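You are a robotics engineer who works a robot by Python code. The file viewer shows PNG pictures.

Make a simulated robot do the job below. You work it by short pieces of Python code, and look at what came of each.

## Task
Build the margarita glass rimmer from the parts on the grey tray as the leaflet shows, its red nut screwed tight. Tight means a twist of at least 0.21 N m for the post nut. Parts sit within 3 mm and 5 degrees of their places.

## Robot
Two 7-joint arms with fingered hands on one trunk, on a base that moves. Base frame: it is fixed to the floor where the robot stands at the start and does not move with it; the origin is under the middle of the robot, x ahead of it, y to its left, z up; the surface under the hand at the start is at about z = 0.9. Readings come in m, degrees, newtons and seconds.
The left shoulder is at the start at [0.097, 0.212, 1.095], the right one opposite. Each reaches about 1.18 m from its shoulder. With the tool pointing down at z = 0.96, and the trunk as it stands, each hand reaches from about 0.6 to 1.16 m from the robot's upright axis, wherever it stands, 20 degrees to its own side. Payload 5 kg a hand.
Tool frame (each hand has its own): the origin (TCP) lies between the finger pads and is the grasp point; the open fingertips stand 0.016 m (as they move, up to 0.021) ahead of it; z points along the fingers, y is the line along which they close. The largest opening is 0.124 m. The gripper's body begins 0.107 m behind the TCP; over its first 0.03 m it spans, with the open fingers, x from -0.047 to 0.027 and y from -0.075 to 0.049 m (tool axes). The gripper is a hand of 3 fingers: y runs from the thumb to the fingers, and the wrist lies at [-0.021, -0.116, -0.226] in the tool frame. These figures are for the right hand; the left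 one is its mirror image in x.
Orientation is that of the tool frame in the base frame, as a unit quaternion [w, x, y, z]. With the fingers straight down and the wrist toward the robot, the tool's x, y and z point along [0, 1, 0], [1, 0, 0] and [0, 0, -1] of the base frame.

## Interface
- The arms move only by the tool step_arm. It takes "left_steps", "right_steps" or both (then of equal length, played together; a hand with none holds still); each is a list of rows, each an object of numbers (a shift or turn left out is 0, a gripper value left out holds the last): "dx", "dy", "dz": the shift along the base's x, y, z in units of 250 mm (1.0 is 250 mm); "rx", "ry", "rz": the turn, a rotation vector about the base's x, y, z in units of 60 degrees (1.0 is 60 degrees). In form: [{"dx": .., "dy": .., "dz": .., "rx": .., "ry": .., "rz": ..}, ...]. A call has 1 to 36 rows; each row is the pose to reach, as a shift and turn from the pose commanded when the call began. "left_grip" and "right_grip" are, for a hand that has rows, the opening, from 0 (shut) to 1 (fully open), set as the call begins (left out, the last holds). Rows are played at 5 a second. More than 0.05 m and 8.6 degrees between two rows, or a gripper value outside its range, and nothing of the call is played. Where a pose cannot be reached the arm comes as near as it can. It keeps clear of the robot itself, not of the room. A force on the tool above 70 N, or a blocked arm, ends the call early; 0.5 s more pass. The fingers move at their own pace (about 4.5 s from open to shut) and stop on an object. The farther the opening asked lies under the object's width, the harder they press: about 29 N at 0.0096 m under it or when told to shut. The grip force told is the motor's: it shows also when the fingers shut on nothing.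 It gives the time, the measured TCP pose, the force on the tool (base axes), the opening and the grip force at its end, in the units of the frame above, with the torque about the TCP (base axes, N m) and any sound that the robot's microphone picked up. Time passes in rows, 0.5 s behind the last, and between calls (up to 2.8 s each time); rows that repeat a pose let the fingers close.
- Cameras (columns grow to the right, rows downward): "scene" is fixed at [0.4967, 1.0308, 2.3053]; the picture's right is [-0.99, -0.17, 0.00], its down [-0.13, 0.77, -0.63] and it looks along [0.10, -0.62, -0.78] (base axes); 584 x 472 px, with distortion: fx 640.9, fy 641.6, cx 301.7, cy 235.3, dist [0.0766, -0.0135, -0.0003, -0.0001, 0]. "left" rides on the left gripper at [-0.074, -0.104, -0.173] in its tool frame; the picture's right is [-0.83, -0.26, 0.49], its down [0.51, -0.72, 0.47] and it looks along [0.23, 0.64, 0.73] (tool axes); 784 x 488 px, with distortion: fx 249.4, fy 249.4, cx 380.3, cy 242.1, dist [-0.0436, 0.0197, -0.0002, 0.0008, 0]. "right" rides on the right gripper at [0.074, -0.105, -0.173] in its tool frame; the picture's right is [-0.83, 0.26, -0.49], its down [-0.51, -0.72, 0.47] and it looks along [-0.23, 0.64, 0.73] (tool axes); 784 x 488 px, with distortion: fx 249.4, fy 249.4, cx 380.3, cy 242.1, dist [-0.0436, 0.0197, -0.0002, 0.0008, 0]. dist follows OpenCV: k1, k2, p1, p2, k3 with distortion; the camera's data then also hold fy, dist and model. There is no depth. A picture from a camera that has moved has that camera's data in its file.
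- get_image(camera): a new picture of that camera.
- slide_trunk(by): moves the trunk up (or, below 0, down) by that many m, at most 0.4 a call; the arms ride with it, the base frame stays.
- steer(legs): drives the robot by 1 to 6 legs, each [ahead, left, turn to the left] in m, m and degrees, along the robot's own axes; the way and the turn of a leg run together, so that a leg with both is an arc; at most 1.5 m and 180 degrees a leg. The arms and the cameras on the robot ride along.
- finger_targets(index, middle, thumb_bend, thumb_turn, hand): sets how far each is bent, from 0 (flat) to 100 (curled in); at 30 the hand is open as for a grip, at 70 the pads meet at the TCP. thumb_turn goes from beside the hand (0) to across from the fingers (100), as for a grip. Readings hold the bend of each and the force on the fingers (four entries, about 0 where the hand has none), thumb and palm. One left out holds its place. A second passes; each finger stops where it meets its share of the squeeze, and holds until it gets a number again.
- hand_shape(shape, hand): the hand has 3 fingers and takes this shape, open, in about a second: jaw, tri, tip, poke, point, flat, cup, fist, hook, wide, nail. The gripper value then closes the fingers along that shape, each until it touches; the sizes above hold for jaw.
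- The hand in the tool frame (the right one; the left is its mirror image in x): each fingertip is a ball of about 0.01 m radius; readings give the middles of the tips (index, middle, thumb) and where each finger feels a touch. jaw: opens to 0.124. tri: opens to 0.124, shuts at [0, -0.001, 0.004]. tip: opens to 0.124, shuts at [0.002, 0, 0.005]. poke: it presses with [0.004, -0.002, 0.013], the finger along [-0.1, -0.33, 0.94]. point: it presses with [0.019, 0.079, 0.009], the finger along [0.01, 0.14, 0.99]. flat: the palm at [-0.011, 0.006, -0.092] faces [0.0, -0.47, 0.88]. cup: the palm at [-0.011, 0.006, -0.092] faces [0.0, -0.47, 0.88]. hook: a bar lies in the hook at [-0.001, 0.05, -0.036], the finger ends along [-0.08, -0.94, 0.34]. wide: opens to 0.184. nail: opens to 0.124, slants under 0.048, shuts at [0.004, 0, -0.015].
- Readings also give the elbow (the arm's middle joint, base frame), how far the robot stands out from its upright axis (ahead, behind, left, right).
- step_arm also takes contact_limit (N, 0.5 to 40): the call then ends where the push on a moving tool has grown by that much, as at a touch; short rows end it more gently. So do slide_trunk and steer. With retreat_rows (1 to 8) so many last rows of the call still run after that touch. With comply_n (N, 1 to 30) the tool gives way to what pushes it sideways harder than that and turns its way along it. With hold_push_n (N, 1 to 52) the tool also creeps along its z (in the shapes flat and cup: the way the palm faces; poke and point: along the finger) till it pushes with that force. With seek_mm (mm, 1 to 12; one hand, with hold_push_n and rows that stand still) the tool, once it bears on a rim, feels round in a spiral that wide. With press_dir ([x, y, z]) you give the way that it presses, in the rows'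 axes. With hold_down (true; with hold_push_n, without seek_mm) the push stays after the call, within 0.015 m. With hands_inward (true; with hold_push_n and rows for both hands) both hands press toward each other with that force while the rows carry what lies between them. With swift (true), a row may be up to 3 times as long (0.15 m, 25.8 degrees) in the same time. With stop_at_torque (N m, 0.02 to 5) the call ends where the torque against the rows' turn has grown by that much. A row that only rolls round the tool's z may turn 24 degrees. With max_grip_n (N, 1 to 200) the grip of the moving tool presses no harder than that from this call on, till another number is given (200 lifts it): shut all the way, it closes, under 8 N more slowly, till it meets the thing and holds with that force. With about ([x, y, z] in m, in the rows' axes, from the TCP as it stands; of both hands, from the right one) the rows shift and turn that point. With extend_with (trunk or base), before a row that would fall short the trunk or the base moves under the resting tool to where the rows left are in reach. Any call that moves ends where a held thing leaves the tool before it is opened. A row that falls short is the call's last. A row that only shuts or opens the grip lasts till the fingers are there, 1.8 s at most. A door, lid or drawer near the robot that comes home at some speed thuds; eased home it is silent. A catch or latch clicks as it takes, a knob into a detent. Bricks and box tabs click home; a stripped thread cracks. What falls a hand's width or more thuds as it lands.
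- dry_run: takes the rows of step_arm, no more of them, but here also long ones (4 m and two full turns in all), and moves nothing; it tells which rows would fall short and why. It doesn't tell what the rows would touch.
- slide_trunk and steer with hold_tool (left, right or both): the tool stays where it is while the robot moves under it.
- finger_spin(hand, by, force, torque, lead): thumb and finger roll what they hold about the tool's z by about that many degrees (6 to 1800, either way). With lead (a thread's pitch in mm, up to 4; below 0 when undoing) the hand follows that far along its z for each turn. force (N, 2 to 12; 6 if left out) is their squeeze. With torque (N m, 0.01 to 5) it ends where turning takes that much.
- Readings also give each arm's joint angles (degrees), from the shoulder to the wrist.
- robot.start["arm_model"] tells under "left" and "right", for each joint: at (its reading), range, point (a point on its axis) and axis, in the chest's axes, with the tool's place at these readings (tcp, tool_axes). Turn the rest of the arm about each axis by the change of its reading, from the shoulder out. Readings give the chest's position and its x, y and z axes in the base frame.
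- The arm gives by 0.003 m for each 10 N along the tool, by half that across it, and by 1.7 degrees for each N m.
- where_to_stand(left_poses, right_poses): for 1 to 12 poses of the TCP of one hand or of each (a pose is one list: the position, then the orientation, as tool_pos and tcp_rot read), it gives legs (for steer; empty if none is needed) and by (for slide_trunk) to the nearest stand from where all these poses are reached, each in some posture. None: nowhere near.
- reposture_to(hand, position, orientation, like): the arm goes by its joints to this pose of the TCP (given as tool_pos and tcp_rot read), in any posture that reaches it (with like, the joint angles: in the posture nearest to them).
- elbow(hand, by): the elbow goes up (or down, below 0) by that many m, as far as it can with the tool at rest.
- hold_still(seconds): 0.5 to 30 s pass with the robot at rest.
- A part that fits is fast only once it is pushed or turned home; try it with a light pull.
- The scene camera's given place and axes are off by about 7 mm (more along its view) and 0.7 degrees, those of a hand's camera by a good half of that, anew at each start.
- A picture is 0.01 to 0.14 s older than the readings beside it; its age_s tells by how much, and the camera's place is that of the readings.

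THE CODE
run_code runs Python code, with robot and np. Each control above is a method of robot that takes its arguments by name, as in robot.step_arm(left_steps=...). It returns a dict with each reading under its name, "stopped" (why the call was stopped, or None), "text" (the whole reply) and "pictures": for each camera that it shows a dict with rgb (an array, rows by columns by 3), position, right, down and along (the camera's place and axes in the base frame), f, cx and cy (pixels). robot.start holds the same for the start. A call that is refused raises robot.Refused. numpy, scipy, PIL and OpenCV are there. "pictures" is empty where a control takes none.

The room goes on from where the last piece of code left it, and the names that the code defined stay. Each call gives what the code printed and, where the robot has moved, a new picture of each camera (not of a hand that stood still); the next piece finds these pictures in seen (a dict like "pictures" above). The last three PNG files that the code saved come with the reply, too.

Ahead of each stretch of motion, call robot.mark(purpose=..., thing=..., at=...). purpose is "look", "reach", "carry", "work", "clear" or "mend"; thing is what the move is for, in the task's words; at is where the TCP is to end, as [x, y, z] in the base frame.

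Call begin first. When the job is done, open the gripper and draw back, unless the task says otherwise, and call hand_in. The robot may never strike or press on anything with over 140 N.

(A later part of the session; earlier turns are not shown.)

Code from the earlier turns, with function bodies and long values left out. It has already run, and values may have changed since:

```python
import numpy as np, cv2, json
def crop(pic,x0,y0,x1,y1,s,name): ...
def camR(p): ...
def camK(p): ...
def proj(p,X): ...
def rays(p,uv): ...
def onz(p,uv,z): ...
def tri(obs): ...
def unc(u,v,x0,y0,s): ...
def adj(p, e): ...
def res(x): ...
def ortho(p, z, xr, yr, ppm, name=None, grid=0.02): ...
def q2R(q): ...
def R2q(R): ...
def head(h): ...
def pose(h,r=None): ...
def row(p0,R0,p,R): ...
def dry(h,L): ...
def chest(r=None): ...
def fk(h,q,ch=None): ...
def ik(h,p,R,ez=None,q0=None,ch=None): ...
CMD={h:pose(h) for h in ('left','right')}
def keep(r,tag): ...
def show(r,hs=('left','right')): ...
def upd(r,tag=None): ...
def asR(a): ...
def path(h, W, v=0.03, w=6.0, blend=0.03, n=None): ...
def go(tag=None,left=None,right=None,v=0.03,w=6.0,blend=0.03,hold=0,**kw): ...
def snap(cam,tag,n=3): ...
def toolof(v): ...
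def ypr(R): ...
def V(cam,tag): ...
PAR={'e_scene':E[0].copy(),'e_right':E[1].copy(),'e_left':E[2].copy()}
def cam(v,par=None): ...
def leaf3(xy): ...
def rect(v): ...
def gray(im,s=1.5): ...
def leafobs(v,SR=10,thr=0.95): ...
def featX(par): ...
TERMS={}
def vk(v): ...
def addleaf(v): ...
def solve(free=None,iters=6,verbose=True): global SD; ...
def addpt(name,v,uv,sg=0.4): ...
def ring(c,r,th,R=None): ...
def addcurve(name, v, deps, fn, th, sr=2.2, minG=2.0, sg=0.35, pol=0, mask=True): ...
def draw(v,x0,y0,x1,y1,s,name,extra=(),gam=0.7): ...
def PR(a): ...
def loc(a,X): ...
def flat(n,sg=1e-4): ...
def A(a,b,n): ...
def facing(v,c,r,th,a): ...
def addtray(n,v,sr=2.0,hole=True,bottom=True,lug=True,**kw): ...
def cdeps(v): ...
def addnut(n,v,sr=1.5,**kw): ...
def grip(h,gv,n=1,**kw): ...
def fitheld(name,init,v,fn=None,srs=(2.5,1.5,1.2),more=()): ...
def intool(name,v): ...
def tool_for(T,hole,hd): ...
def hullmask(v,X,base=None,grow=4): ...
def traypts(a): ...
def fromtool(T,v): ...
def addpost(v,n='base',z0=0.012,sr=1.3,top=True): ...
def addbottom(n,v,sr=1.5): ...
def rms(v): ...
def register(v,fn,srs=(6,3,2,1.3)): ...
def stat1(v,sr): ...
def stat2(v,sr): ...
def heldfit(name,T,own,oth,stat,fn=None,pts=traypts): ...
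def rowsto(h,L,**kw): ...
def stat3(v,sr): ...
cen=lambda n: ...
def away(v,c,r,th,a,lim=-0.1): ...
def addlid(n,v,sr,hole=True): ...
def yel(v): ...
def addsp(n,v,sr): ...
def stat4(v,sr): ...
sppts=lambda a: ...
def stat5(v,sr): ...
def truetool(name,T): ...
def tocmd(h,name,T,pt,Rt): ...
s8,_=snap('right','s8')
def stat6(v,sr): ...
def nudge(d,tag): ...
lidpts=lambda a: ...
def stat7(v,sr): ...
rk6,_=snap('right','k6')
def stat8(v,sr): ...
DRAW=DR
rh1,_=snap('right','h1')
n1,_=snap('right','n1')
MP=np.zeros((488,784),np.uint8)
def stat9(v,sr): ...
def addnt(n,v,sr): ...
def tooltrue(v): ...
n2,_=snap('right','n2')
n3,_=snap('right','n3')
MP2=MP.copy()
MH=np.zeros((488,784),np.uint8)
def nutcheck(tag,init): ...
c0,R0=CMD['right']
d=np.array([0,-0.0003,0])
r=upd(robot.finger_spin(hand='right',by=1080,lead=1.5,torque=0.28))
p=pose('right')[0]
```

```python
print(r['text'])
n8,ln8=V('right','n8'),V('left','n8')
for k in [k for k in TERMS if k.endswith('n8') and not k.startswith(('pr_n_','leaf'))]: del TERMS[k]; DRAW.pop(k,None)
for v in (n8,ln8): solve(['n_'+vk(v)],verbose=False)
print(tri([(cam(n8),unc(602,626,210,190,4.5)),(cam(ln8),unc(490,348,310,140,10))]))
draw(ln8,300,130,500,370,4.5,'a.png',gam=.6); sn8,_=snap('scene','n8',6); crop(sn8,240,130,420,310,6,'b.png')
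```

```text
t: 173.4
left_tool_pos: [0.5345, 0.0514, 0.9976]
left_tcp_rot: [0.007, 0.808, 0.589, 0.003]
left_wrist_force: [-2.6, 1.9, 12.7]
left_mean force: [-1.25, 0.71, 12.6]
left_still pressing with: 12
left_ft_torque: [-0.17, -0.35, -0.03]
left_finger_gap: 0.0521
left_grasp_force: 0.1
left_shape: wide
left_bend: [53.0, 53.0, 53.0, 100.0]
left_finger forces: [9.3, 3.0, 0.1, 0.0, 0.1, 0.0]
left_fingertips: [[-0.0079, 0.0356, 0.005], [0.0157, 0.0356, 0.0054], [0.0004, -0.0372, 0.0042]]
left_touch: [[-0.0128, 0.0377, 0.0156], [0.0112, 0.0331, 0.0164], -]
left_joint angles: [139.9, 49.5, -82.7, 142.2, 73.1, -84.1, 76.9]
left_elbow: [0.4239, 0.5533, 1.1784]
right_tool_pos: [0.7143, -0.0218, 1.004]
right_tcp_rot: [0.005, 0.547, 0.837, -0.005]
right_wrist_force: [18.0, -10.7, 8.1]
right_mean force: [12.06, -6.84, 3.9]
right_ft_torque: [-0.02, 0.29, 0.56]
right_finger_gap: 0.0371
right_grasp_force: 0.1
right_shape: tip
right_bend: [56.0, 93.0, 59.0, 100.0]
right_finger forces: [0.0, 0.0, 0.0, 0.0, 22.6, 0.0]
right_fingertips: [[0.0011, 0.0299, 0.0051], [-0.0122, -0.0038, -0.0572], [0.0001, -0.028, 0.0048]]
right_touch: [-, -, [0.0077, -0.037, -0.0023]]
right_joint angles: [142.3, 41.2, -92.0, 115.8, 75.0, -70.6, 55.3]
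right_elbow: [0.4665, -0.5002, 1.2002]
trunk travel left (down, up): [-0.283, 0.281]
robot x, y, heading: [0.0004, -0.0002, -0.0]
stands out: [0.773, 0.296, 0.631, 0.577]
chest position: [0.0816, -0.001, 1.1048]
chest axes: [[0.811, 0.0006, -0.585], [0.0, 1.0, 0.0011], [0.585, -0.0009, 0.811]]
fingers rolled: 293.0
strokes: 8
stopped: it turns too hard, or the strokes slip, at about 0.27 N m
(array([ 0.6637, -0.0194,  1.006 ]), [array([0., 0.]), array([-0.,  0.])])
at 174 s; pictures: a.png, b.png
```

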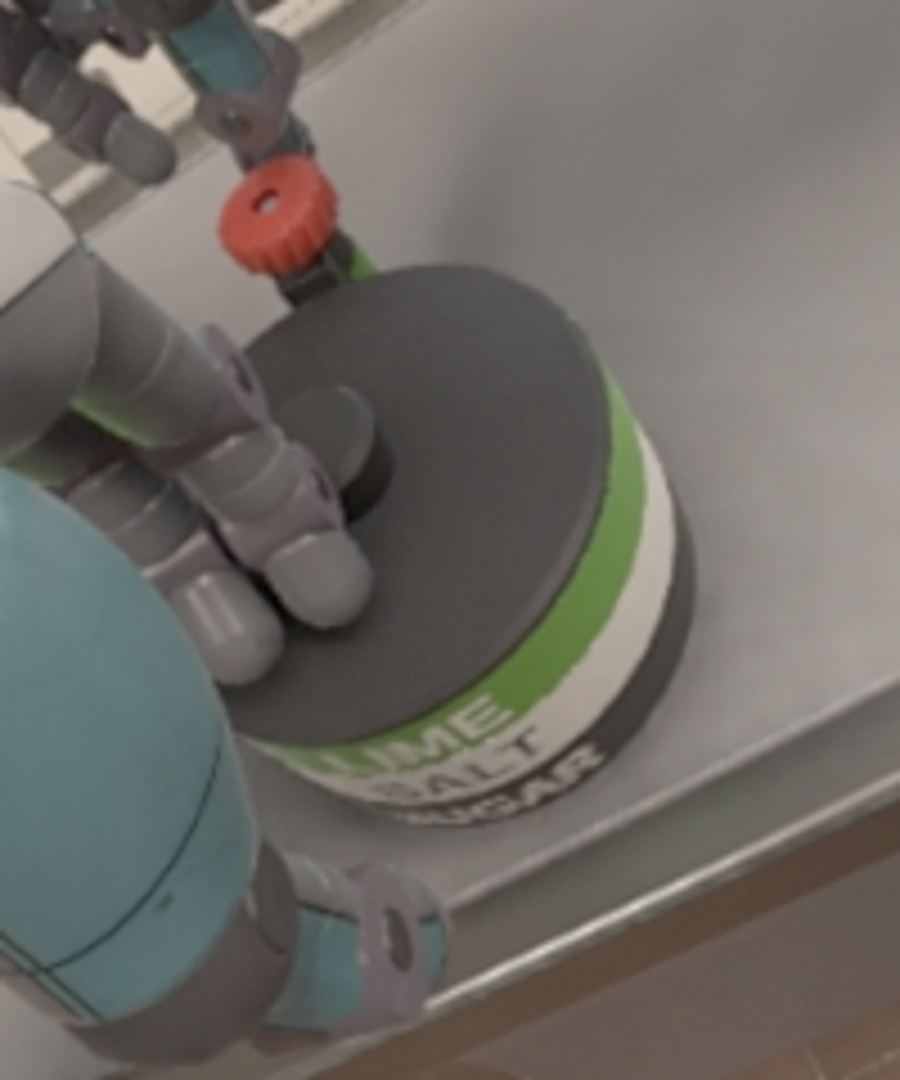

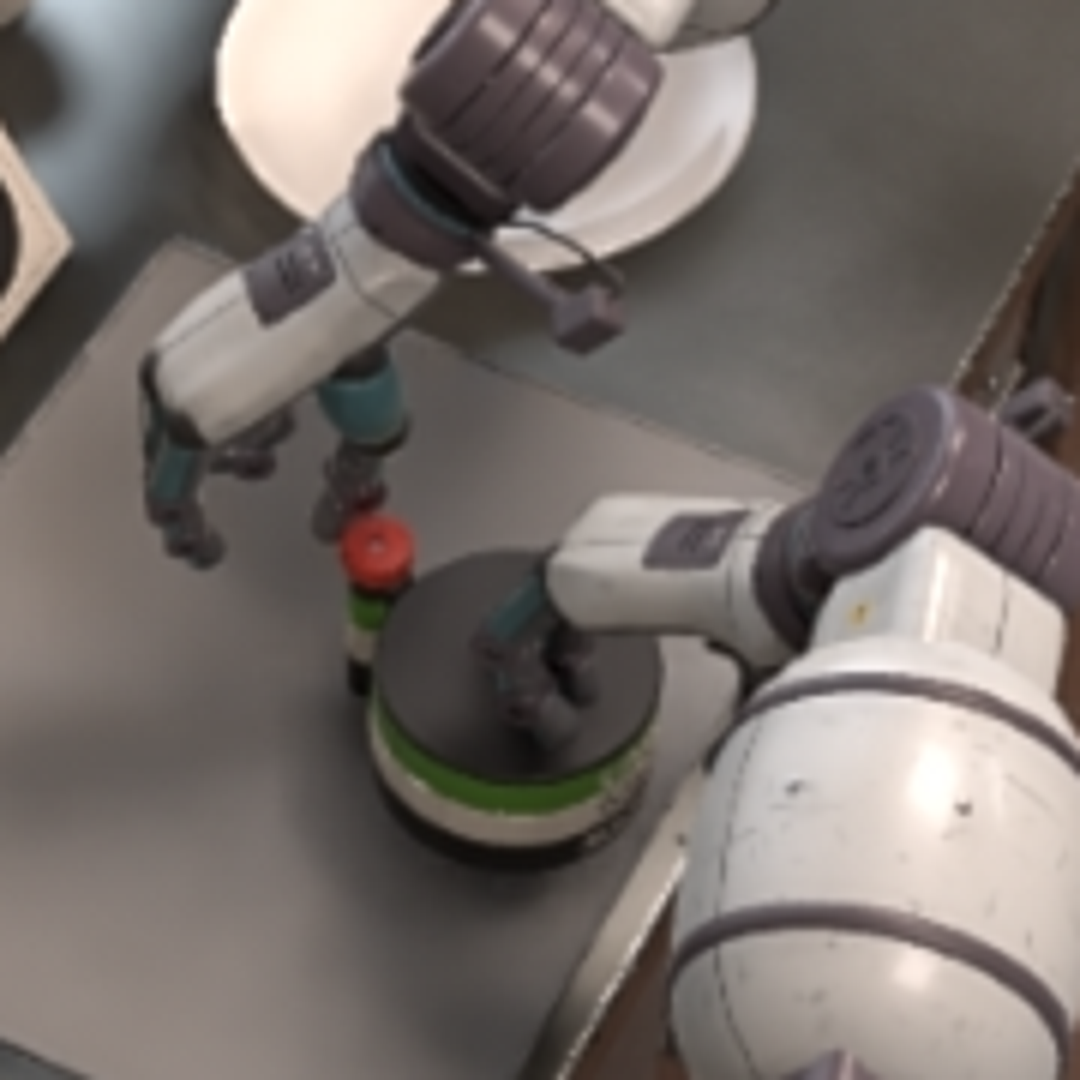

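```python
robot.mark(purpose='mend',thing='red nut',at=[0.67,-0.02,1.035])
CMD['right']=pose('right'); c0,R0=CMD['right']; e=np.array([0.86,-0.51,0])
r=rowsto('right',[(c0+e*d,R0) for d in (0.001,0.0025,0.004,0.006,0.008,0.010,0.013,0.016,0.018)]); show(r,['left'])
n9,_=snap('right','n9'); ln9,_=snap('left','n9'); print(toolof(n9)[0])
draw(ln9,300,130,500,370,4.5,'a.png',gam=.6); draw(n9,210,240,430,410,4.5,'b.png',gam=.6)
```

```text
t 175.9 stopped None
right [ 0.7228 -0.0259  1.0012] ypr [23.1   0.07 -0.73] F [-0.2, 0.5, 0.1] T [-0.03, -0.01, 0.0] gap 0.0416 g 0.0 ff [0.0, 0.0, 0.1, 0.0, 0.1, 0.0] tips [[0.0011, 0.0299, 0.0051], [-0.0122, -0.0038, -0.0572], [0.0025, -0.0382, 0.0049]] [56.0, 93.0, 56.0, 99.0]
   left_still pressing with 12
   left_touch [[-0.0142, 0.039, 0.0171], [0.0126, 0.0325, 0.0157], None]
   right joints allow a turn about the tool's z of [150.0, -210.0]
t 175.9 stopped None
left [0.5349 0.0517 0.9972] ypr [-17.72  -1.04  -0.33] F [1.5, -1.0, 9.9] T [-0.22, -0.38, 0.0] gap 0.0529 g 0.0 ff [8.2, 1.8, 0.0, 0.0, 0.0, 0.0] tips [[-0.0092, 0.0372, 0.0048], [0.0157, 0.0356, 0.0054], [0.0004, -0.0372, 0.0042]] [52.0, 54.0, 53.0, 100.0]
   left_still pressing with 12
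   left_touch [[-0.0142, 0.039, 0.0171], [0.0126, 0.0325, 0.0157], None]
   right joints allow a turn about the tool's z of [150.0, -210.0]
[ 0.7212 -0.0258  0.999 ]
at 176 s; pictures: scene, right, a.png, b.png
```

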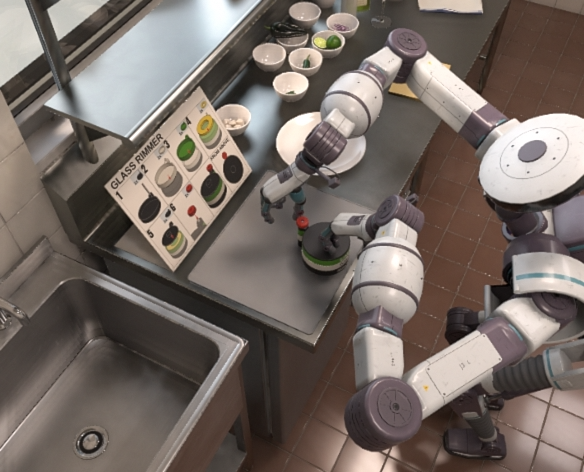

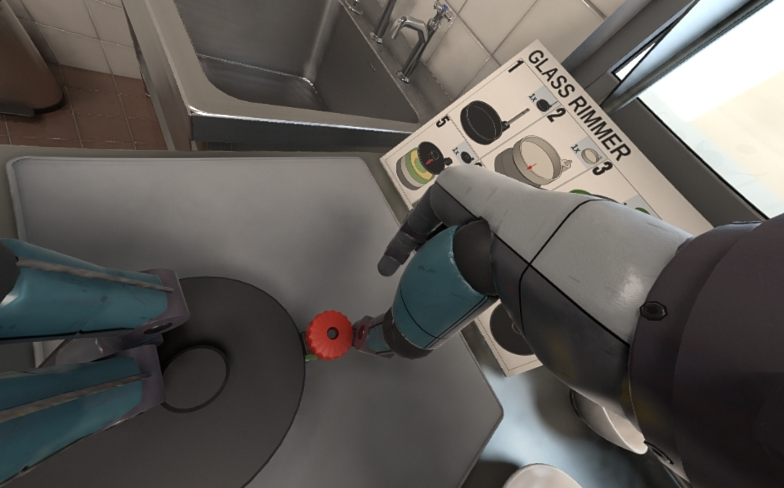

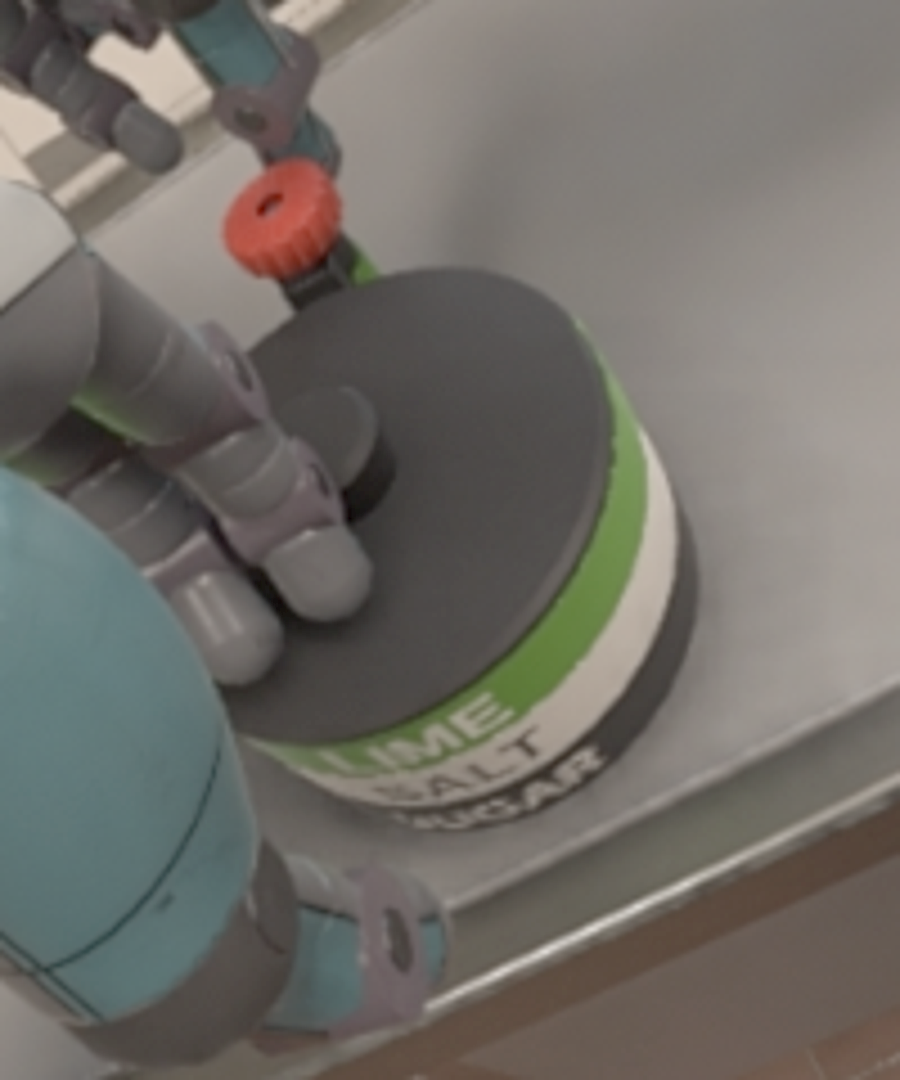

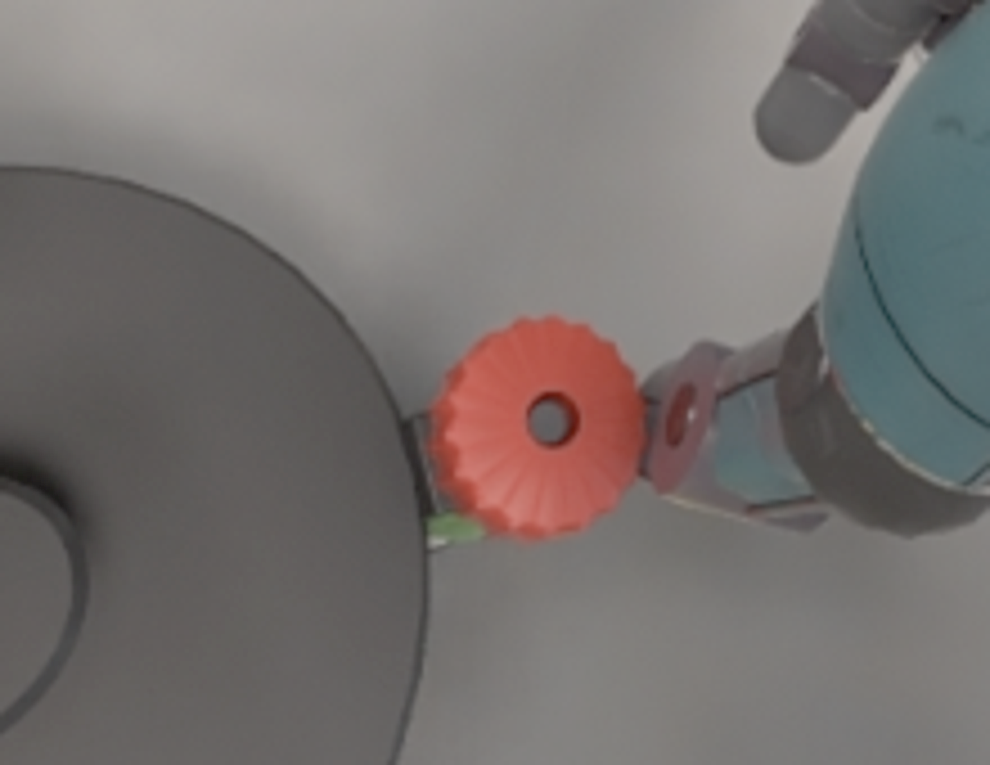

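```python
for v in (n9,ln9): addleaf(v); solve(['n_'+vk(v)],verbose=False)
X,_=tri([(cam(n9),unc(553,420,210,240,4.5)),(cam(ln9),unc(270,203,300,130,4.5))]); print(X,_)
kn=onz(cam(n9),[(194,376)],0.997)[0]; hd=np.arctan2(*(X-kn)[[1,0]]); print(kn,np.degrees(hd))
Mn=MP.copy(); cv2.fillPoly(Mn,[np.array([(0,230),(185,265),(195,325),(168,340),(168,412),(0,488)],np.int32)],1); cv2.circle(Mn,(329,335),27,1,-1); 
def ntpts(a): return loc(a,np.vstack([ring((0,0,z),.0162,A(0,360,30)) for z in (0,-.011)]))
def stackfit(tag,views,X,hd,masks,srs=(5,3,2,1.3)):
    N={k:k+tag for k in ('L','G','W','B','N')}; z0=PAR['base'][2]
    for k,z in (('L',0.056),('G',0.044),('W',0.022),('B',0)): PAR[N[k]]=np.r_[X[:2],z0+z,hd,0,0]
    PAR[N['N']]=np.r_[X,0,0,0]
    def pr(par):
        r=[]
        for k,z in (('L',0.056),('G',0.044),('W',0.022),('B',0)):
            a=par[N[k]]; r+=list((a[:2]-par[N['N']][:2])/(5e-4 if k!='B' else 2e-4))+[(a[2]-z0-z)/2e-4]+list(a[4:]/2e-3)
        return np.array(r)
    TERMS['pr_st'+tag]=(list(N.values()),pr)
    for sr in srs:
        for v,m in zip(views,masks):
            v['mask']=hullmask(v,ntpts(PAR[N['N']]),m,grow=2)
            addlid(N['L'],v,sr,False)
            for k in 'GWB':
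                addbottom(N[k],v,sr)
                if k!='B':
                    n=N[k]; addcurve(n+'LB',v,[n],lambda par,th,n=n:loc(par[n],ring((0,0,-.022),.012,th)),facing(v,(0,0,-.022),.012,A(-110,110,23),PAR[n]),min(sr,2)) if v['cam']=='right' else 0
            v['mask']=m; addnt(N['N'],v,min(sr,3))
        solve(list(N.values())+['n_'+vk(v) for v in views if v['cam']!='scene'],verbose=False)
    for k in 'BWGL': print(k,PAR[N[k]][:3],round(np.degrees(PAR[N[k]][3]),2),'centre-base',(cen(N[k])-cen(N['B']))*1000,'sd deg',np.degrees(SD[N[k]][3]).round(2))
    print('nut',PAR[N['N']][:3],np.degrees(PAR[N['N']][4:]),'over lug',PAR[N['N']][2]-PAR[N['L']][2])
    for v in views: rms(v)
    return N
Mn=MP.copy(); cv2.fillPoly(Mn,[np.array([(0,230),(185,265),(195,325),(168,340),(168,412),(0,488)],np.int32)],1)
N=stackfit('9',[n9,ln9],X,hd,[Mn,MH])
draw(ln9,300,130,500,370,4.5,'a.png',gam=.6); draw(n9,130,250,400,488,4,'b.png',gam=.6)
```

```text
rightn9 21 leaf points
leftn9 14 leaf points
[ 0.6654 -0.02    1.0033] [array([-0., -0.]), array([ 0., -0.])]
[0.5957 0.0159 0.997 ] -27.276710679101136
B [ 0.665  -0.0197  0.932 ] -27.24 centre-base [0. 0. 0.] sd deg 0.22
W [ 0.6653 -0.0198  0.954 ] -26.87 centre-base [-0.026  -0.5601 21.9559] sd deg 0.4
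G [ 0.6655 -0.0199  0.976 ] -26.89 centre-base [ 0.1872 -0.6366 44.057 ] sd deg 0.39
L [ 0.6652 -0.0198  0.9878] -27.0 centre-base [ 0.0221 -0.386  55.7763] sd deg 0.37
nut [ 0.665  -0.0197  1.0038] [-1.3437 -1.1587] over lug 0.015908888576464886
{'pr_n_rightn9': 0.6, 'leaf_rightn9': 0.6, 'L9O_rightn9': 0.6, 'N9T_rightn9': 1.1, 'N9B_rightn9': 1.1, 'N9H_rightn9': 0.7}
{'pr_n_leftn9': 0.8, 'leaf_leftn9': 0.3, 'L9O_leftn9': 0.8, 'L9B_leftn9': 0.6, 'L9K_leftn9': 0.4, 'L9F_leftn9': 0.2, 'G9B_leftn9': 0.4, 'W9B_leftn9': 0.3, 'B9B_leftn9': 0.7, 'N9T_leftn9': 0.3, 'N9B_leftn9': 0.9, 'N9H_leftn9': 1.0}
at 176 s; pictures: a.png, b.png
```

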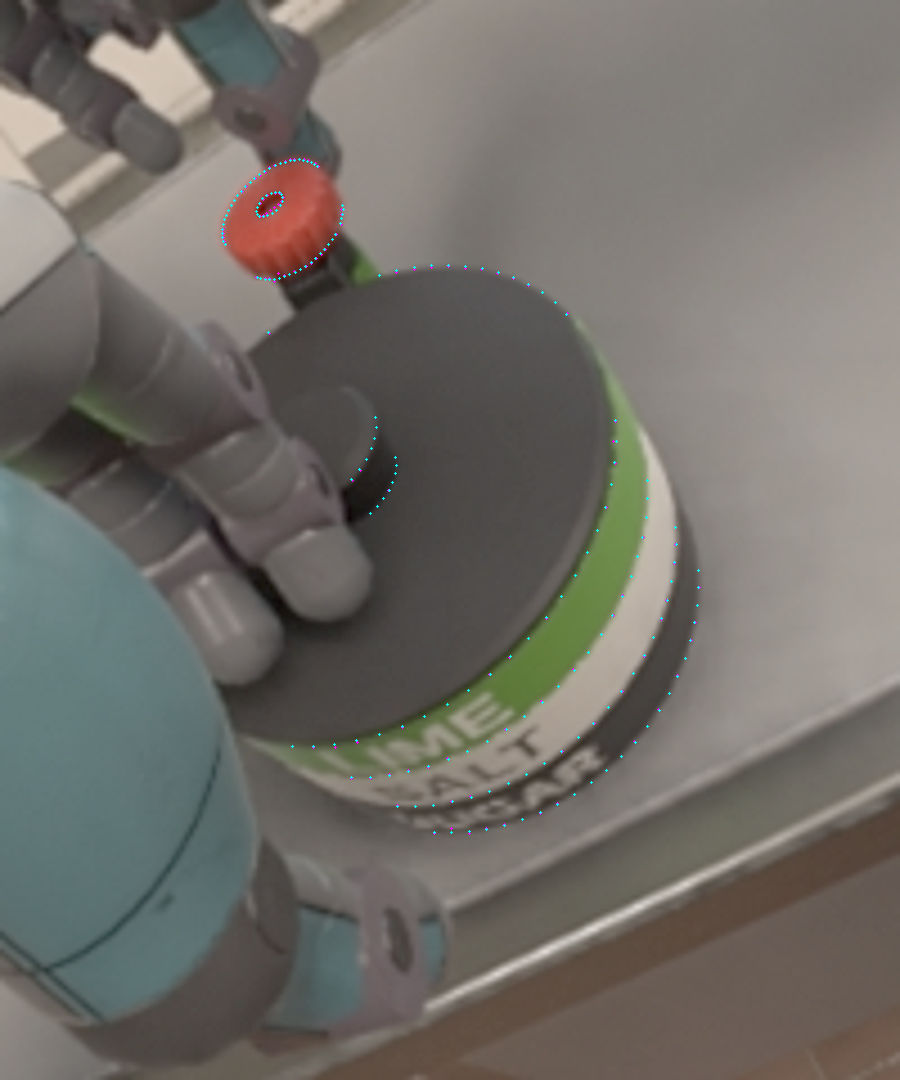

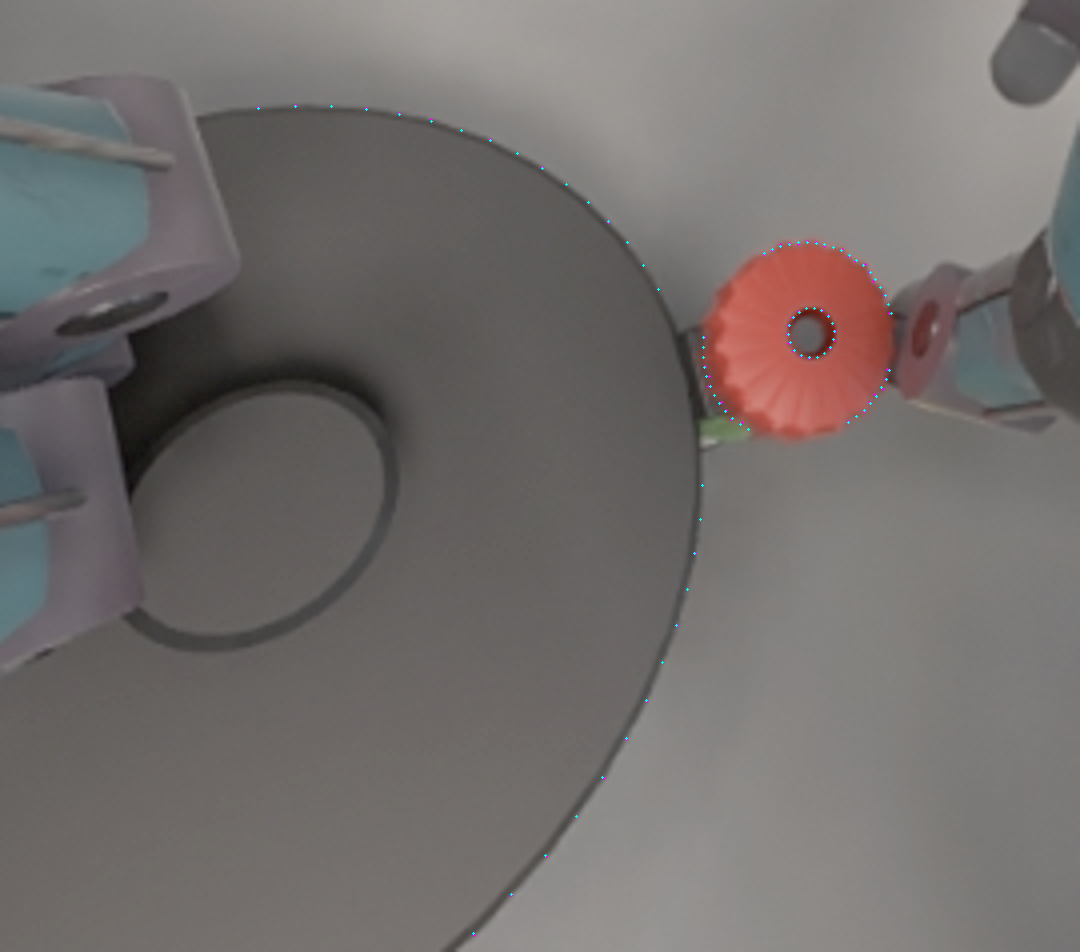

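```python
NX=PAR['N9'][:3].copy(); gt=NX-head(82).apply([-0.002,-0.001,0]); gt[2]=NX[2]-0.0018
robot.mark(purpose='mend',thing='red nut',at=gt.tolist())
CMD['right']=(np.array([0.7218,-0.0258,0.9997]),pose('right')[1]); c0,R0=CMD['right']
r=go(right=[(c0+[0.008,-0.003,0.036],28),(gt+[0.004,0,0.032],82)],v=0.02,w=7,blend=0.015)
r=upd(robot.hand_shape(shape='jaw',hand='right'))
r=go(right=[(gt+[0,0,0.020],82)],v=0.003,right_grip=0.40,hold=1)
m1,_=snap('right','m1'); lm1,_=snap('left','m1'); print(toolof(m1)[0])
draw(m1,210,190,430,370,4.5,'a.png',gam=.6,extra=[ntpts(PAR['N9'])])
```

```text
t 178.8 stopped None
right [ 0.6671 -0.019   1.0342] ypr [81.98 -0.24 -0.21] F [-0.5, 0.0, 0.3] T [0.03, 0.01, 0.0] gap 0.0401 g 0.0 ff [0.0, 0.0, 0.0, 0.0, 0.1, 0.1] tips [[0.0011, 0.0299, 0.0051], [-0.0122, -0.0038, -0.0572], [-0.0002, -0.0307, 0.0026]] [56.0, 93.0, 57.0, 100.0]
   left_still pressing with 12
   left_touch [[-0.0134, 0.0345, 0.0163], [0.0111, 0.0329, 0.0152], None]
   right joints allow a turn about the tool's z of [190.0, -150.0]
t 183.4 stopped None
right [ 0.6633 -0.0179  1.023 ] ypr [81.85 -0.24 -0.21] F [-0.5, 0.8, -1.7] T [-0.04, 0.04, 0.03] gap 0.0496 g 0.1 ff [0.0, 0.0, 0.0, 0.0, 0.0, 0.0] tips [[0.0092, 0.0345, 0.0051], [-0.016, 0.0353, 0.0054], [0.0003, -0.0348, 0.0038]] [54.0, 54.0, 54.0, 100.0]
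   left_still pressing with 12
   left_touch [[-0.0133, 0.0387, 0.0164], None, None]
   right joints allow a turn about the tool's z of [190.0, -160.0]
[ 0.6615 -0.0187  1.0225]
at 183 s; pictures: scene, right, a.png
```

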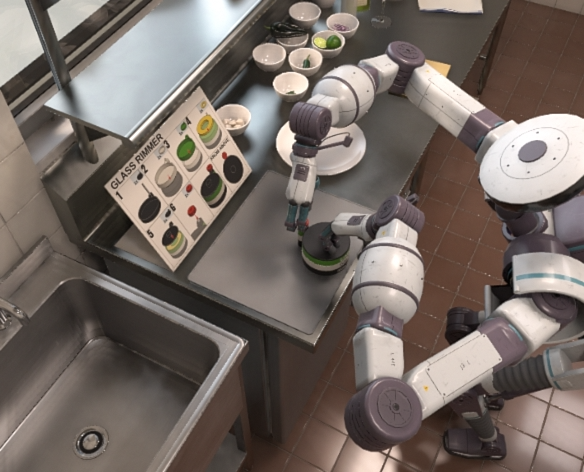

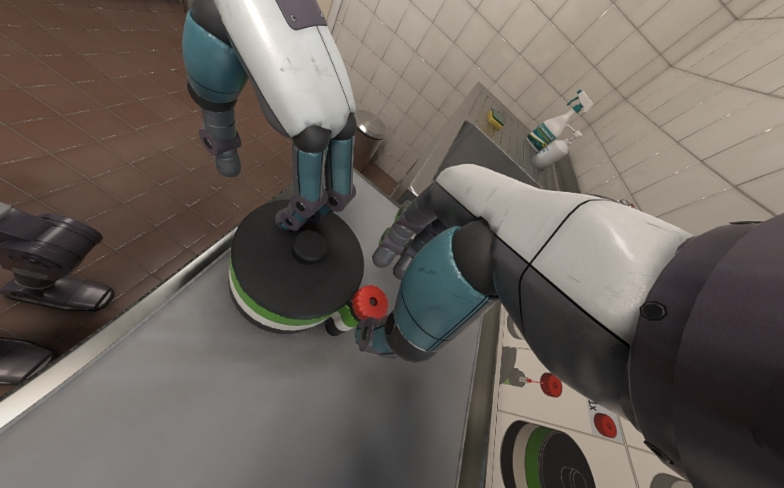

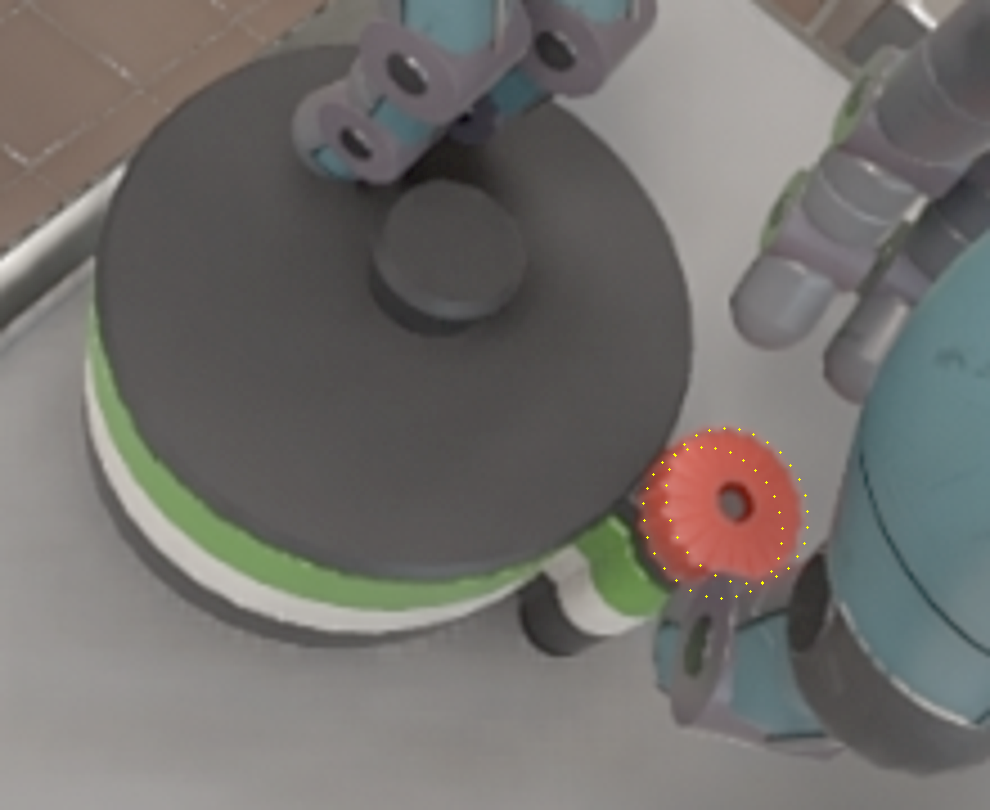

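```python
MJ=MP2.copy(); cv2.fillPoly(MJ,[np.array([(270,190),(270,234),(355,222),(355,170)],np.int32),np.array([(370,255),(372,270),(398,282),(410,200),(395,205)],np.int32)],1)
for v in (m1,lm1): addleaf(v); cdeps(v)
N=stackfit('10',[m1,lm1],PAR['N9'][:3],PAR['B9'][3],[MJ,MH],srs=(3,2,1.3))
t=intool('N10',m1)[0]; print('nut in tool',t)
c0,R0=CMD['right']; dd=R0.apply(t-np.array([-0.002,0.0,-0.0016])); print(dd)
r=go(right=[(c0+dd,82)],v=0.007,hold=1)
r=grip('right',0.0,max_grip_n=200); show(r,['left'])
m2,_=snap('right','m2'); draw(m2,210,190,430,370,4.5,'a.png',gam=.6)
```

```text
rightm1 7 leaf points
leftm1 16 leaf points
B [ 0.6647 -0.0195  0.932 ] -27.35 centre-base [0. 0. 0.] sd deg 0.19
W [ 0.6652 -0.0191  0.954 ] -26.5 centre-base [ 0.0227 -0.6246 22.0375] sd deg 0.14
G [ 0.6653 -0.0197  0.976 ] -26.84 centre-base [ 0.2518 -0.8268 44.0579] sd deg 0.13
L [ 0.6648 -0.0196  0.9877] -27.01 centre-base [-0.0935 -0.4726 55.8487] sd deg 0.38
nut [ 0.6647 -0.0195  1.0039] [-0.03   -1.0289] over lug 0.016114428747630916
{'pr_n_rightm1': 0.8, 'leaf_rightm1': 0.6, 'L10O_rightm1': 0.5, 'L10B_rightm1': 0.8, 'L10K_rightm1': 0.1, 'L10F_rightm1': 0.9, 'G10B_rightm1': 0.4, 'G10LB_rightm1': 0.5, 'W10B_rightm1': 0.3, 'W10LB_rightm1': 0.3, 'B10B_rightm1': 0.3, 'N10T_rightm1': 0.6, 'N10B_rightm1': 1.5, 'N10H_rightm1': 0.4}
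{'pr_n_leftm1': 0.8, 'leaf_leftm1': 0.3, 'L10O_leftm1': 0.6, 'L10B_leftm1': 0.5, 'L10K_leftm1': 0.3, 'L10F_leftm1': 0.7, 'G10B_leftm1': 0.4, 'W10B_leftm1': 0.4, 'B10B_leftm1': 0.5, 'N10T_leftm1': 0.2, 'N10B_leftm1': 1.1, 'N10H_leftm1': 1.4}
nut in tool [-0.0027 -0.0008  0.0185]
[ 0.0006 -0.0009 -0.0201]
t 184.9 stopped None
right [ 0.6649 -0.0179  1.0035] ypr [81.85 -0.13 -0.22] F [-0.2, 0.3, -0.3] T [0.0, -0.02, 0.05] gap 0.0496 g 0.0 ff [0.0, 0.1, 0.0, 0.0, 0.1, 0.0] tips [[0.0092, 0.0345, 0.0051], [-0.016, 0.0353, 0.0054], [0.0003, -0.0348, 0.0038]] [54.0, 54.0, 54.0, 100.0]
   left_still pressing with 12
   left_touch [[-0.0142, 0.0373, 0.0157], [0.0112, 0.0332, 0.0166], None]
   right joints allow a turn about the tool's z of [190.0, -160.0]
t 187.1 stopped None
right [ 0.6648 -0.018   1.0032] ypr [81.74 -0.12 -0.11] F [-1.8, 0.1, 0.6] T [-0.02, 0.02, 0.0] gap 0.0217 g 21.0 ff [12.0, 8.4, 0.1, 0.0, 18.0, 0.1] tips [[0.0074, 0.0192, 0.0041], [-0.0143, 0.0167, 0.0053], [0.0006, -0.0245, 0.0026]] [65.0, 65.0, 61.0, 100.0]
   left_mean force [0.96, -0.35, 12.18]
   left_still pressing with 12
   left_touch [[-0.0142, 0.0372, 0.0157], [0.0118, 0.0345, 0.0156], None]
   right_mean force [-0.24, -0.06, 0.2]
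   right_touch [[0.005, 0.0129, 0.0041], [-0.0123, 0.0112, 0.0046], [-0.0023, -0.0166, 0.0032]]
   right joints allow a turn about the tool's z of [190.0, -160.0]
t 187.1 stopped None
left [0.5358 0.0535 0.9958] ypr [-17.66  -1.26  -0.21] F [1.9, -0.8, 11.2] T [-0.1, -0.44, -0.01] gap 0.0515 g 0.1 ff [3.8, 7.6, 0.0, 0.0, 0.0, 0.0] tips [[-0.0086, 0.0357, 0.0045], [0.0166, 0.0357, 0.0047], [0.0004, -0.0372, 0.0042]] [53.0, 53.0, 53.0, 100.0]
   left_mean force [0.96, -0.35, 12.18]
   left_still pressing with 12
   left_touch [[-0.0142, 0.0372, 0.0157], [0.0118, 0.0345, 0.0156], None]
   right_mean force [-0.24, -0.06, 0.2]
   right_touch [[0.005, 0.0129, 0.0041], [-0.0123, 0.0112, 0.0046], [-0.0023, -0.0166, 0.0032]]
   right joints allow a turn about the tool's z of [190.0, -160.0]
at 187 s; pictures: scene, right, a.png
```

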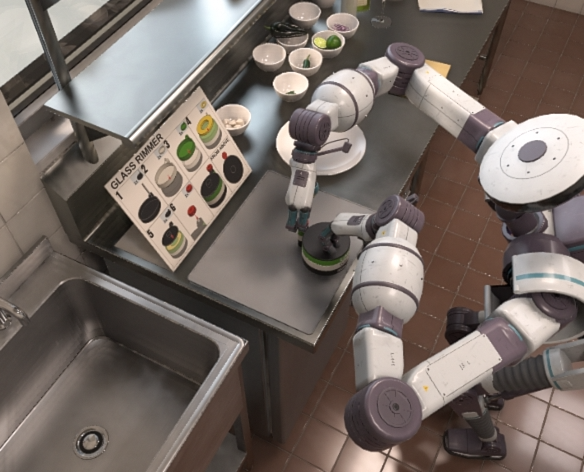

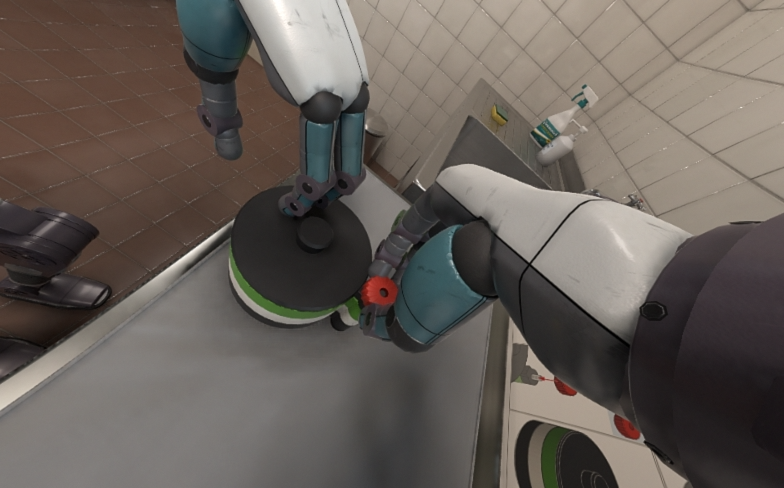

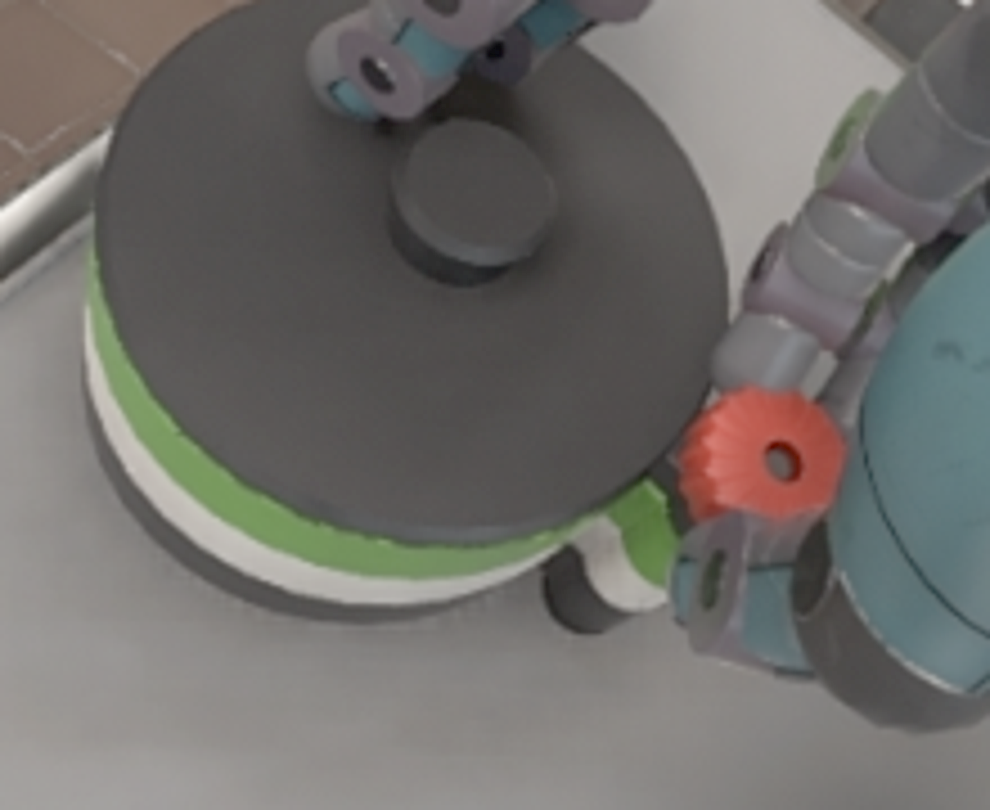

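```python
robot.mark(purpose='work',thing='red nut',at=pose('right')[0].tolist())
def twist(deg,step,tq):
    ab=pose('right')[1].apply([-0.002,-0.0005,0]); n=int(round(deg/step))
    rows=[dict(rz=-step*(i+1)/60) for i in range(n)]; rows+=[rows[-1]]*2
    r=upd(robot.step_arm(right_steps=rows,about=[float(x) for x in ab],stop_at_torque=tq)); show(r); return r
r=twist(20,1.0,0.28)
m3,_=snap('right','m3'); draw(m3,210,190,430,370,4.5,'a.png',gam=.6)
```

```text
t 192.2 stopped stopped in row 17 (right hand): the torque grew by the amount asked; the commanded pose is now the measured one
left [0.5357 0.0531 0.9949] ypr [-17.66  -0.94  -0.26] F [2.6, -0.8, 9.9] T [-0.16, -0.33, -0.01] gap 0.0529 g 0.0 ff [5.0, 5.6, 0.1, 0.1, 0.0, 0.0] tips [[-0.0089, 0.0353, 0.005], [0.0161, 0.0352, 0.0049], [0.0004, -0.0372, 0.0042]] [54.0, 54.0, 53.0, 100.0]
right [ 0.6647 -0.0177  1.002 ] ypr [67.74 -0.09  0.13] F [-2.0, -0.1, 0.3] T [-0.05, 0.03, 0.31] gap 0.0191 g 28.7 ff [20.2, 10.8, 0.0, 0.0, 24.6, 0.1] tips [[0.0092, 0.0172, 0.0037], [-0.017, 0.0172, 0.0054], [-0.0002, -0.0231, 0.0028]] [66.0, 66.0, 61.0, 100.0]
   left_still pressing with 12
   left_touch [[-0.0136, 0.0361, 0.0151], [0.0103, 0.0321, 0.015], None]
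   right_touch [[0.0051, 0.0119, 0.0036], [-0.0094, 0.0129, 0.0059], [-0.001, -0.0162, 0.0026]]
   right joints allow a turn about the tool's z of [180.0, -170.0]
   stopped in row 17 (right hand) the torque grew by the amount asked; the commanded pose is now the measured one
at 192 s; pictures: scene, right, a.png
```

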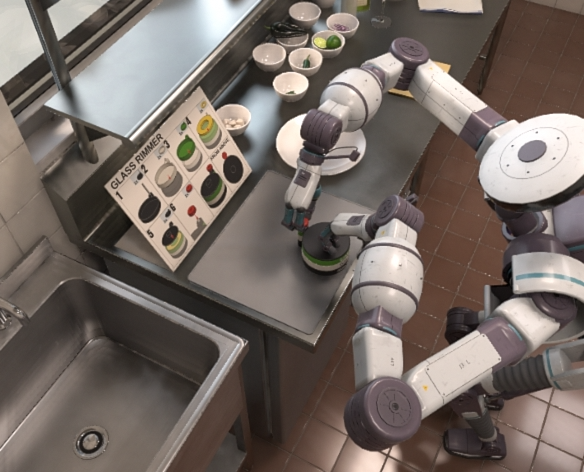

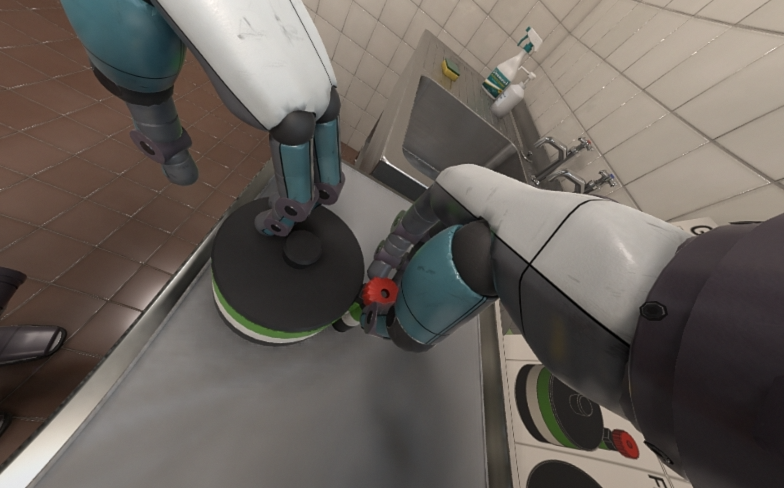

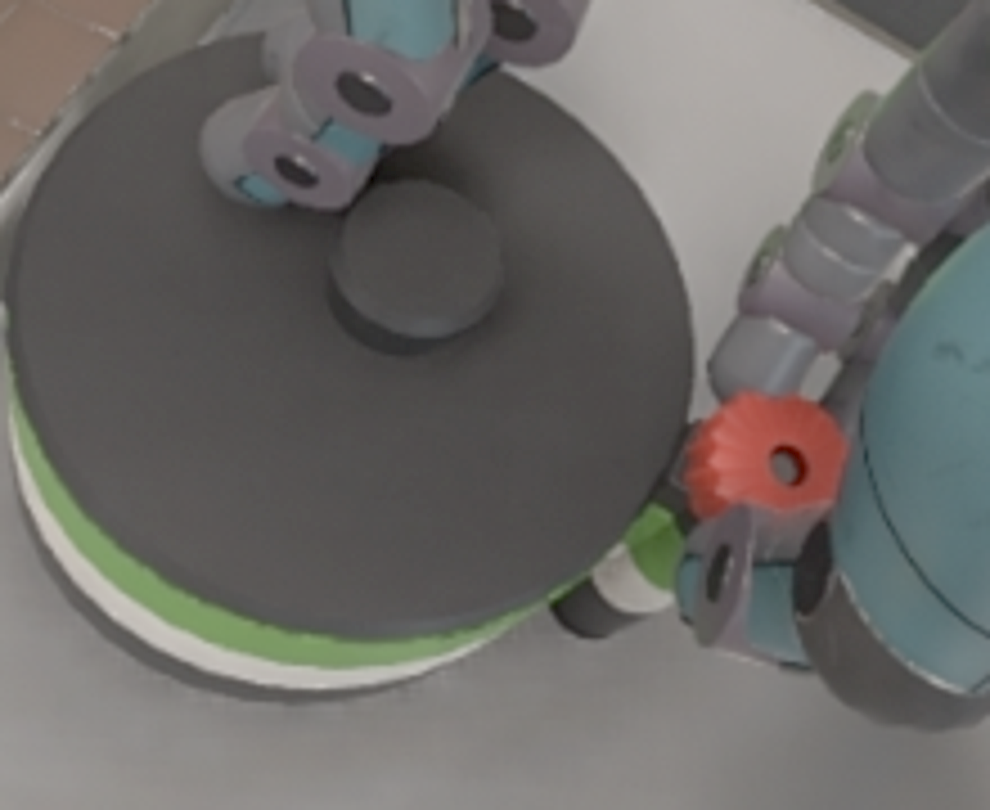

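```python
PAR['zb']=np.array([-0.027])
for sr in (2.5,1.3):
    for v in (n1,n2,n3,rk6,rh1,s8):
        addcurve('lugfoot',v,['base2','zb'],lambda par,th:loc(par['base2'],ring((0,0,par['zb'][0]),.012,th)),facing(v,(0,0,-.027),.012,A(-130,130,40),PAR['base2']),sr)
    solve(['zb'],verbose=False)
print('foot',PAR['zb'],SD['zb'],'nut height',PAR['nut'][2]-PAR['base2'][2]-PAR['zb'][0])
robot.mark(purpose='clear',thing='red nut',at=[0.76,-0.19,0.975])
r=grip('right',0.42)
CMD['right']=pose('right'); c0,R0=CMD['right']
r=go(right=[(c0+[0.001,-0.001,0.036],69),((0.745,-0.15,1.02),88),((0.76,-0.18,0.975),92)],v=0.03,blend=0.012)
f1,_=snap('right','f1',6); lf1,_=snap('left','f1')
uv=proj(cam(f1),PAR['N10'][:3])[0].round().astype(int)
draw(f1,uv[0]-35,uv[1]-20,uv[0]+25,uv[1]+40,15,'a.png',gam=.6)
```

```text
foot [-0.0272] [0.0001] nut height 0.015385728126435957
t 193.8 stopped None
right [ 0.6649 -0.0177  1.0025] ypr [67.16 -0.22  0.05] F [0.1, -0.7, 1.0] T [-0.01, 0.0, 0.0] gap 0.0517 g 0.0 ff [0.0, 0.1, 0.0, 0.0, 0.0, 0.1] tips [[0.0087, 0.0356, 0.0053], [-0.0153, 0.0357, 0.0054], [0.0002, -0.0366, 0.0031]] [53.0, 53.0, 55.0, 100.0]
   left_mean force [0.76, -0.65, 12.29]
   left_still pressing with 12
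   left_touch [[-0.0136, 0.0374, 0.0164], [0.0118, 0.0323, 0.0163], None]
   right_mean force [-0.76, -0.18, -0.37]
   right joints allow a turn about the tool's z of [180.0, -170.0]
t 196.4 stopped None
right [ 0.7596 -0.1813  0.9747] ypr [91.95 -0.11 -0.  ] F [-0.6, -0.3, -0.6] T [0.02, 0.0, 0.01] gap 0.0517 g 0.1 ff [0.0, 0.0, 0.1, 0.0, 0.0, 0.0] tips [[0.0087, 0.0356, 0.0053], [-0.0153, 0.0357, 0.0054], [0.0002, -0.0366, 0.0031]] [53.0, 53.0, 55.0, 100.0]
   left_still pressing with 12
   left_touch [[-0.0129, 0.0377, 0.0165], [0.0131, 0.0334, 0.0165], None]
   right joints allow a turn about the tool's z of [230.0, -120.0]
at 196 s; pictures: scene, right, a.png
```

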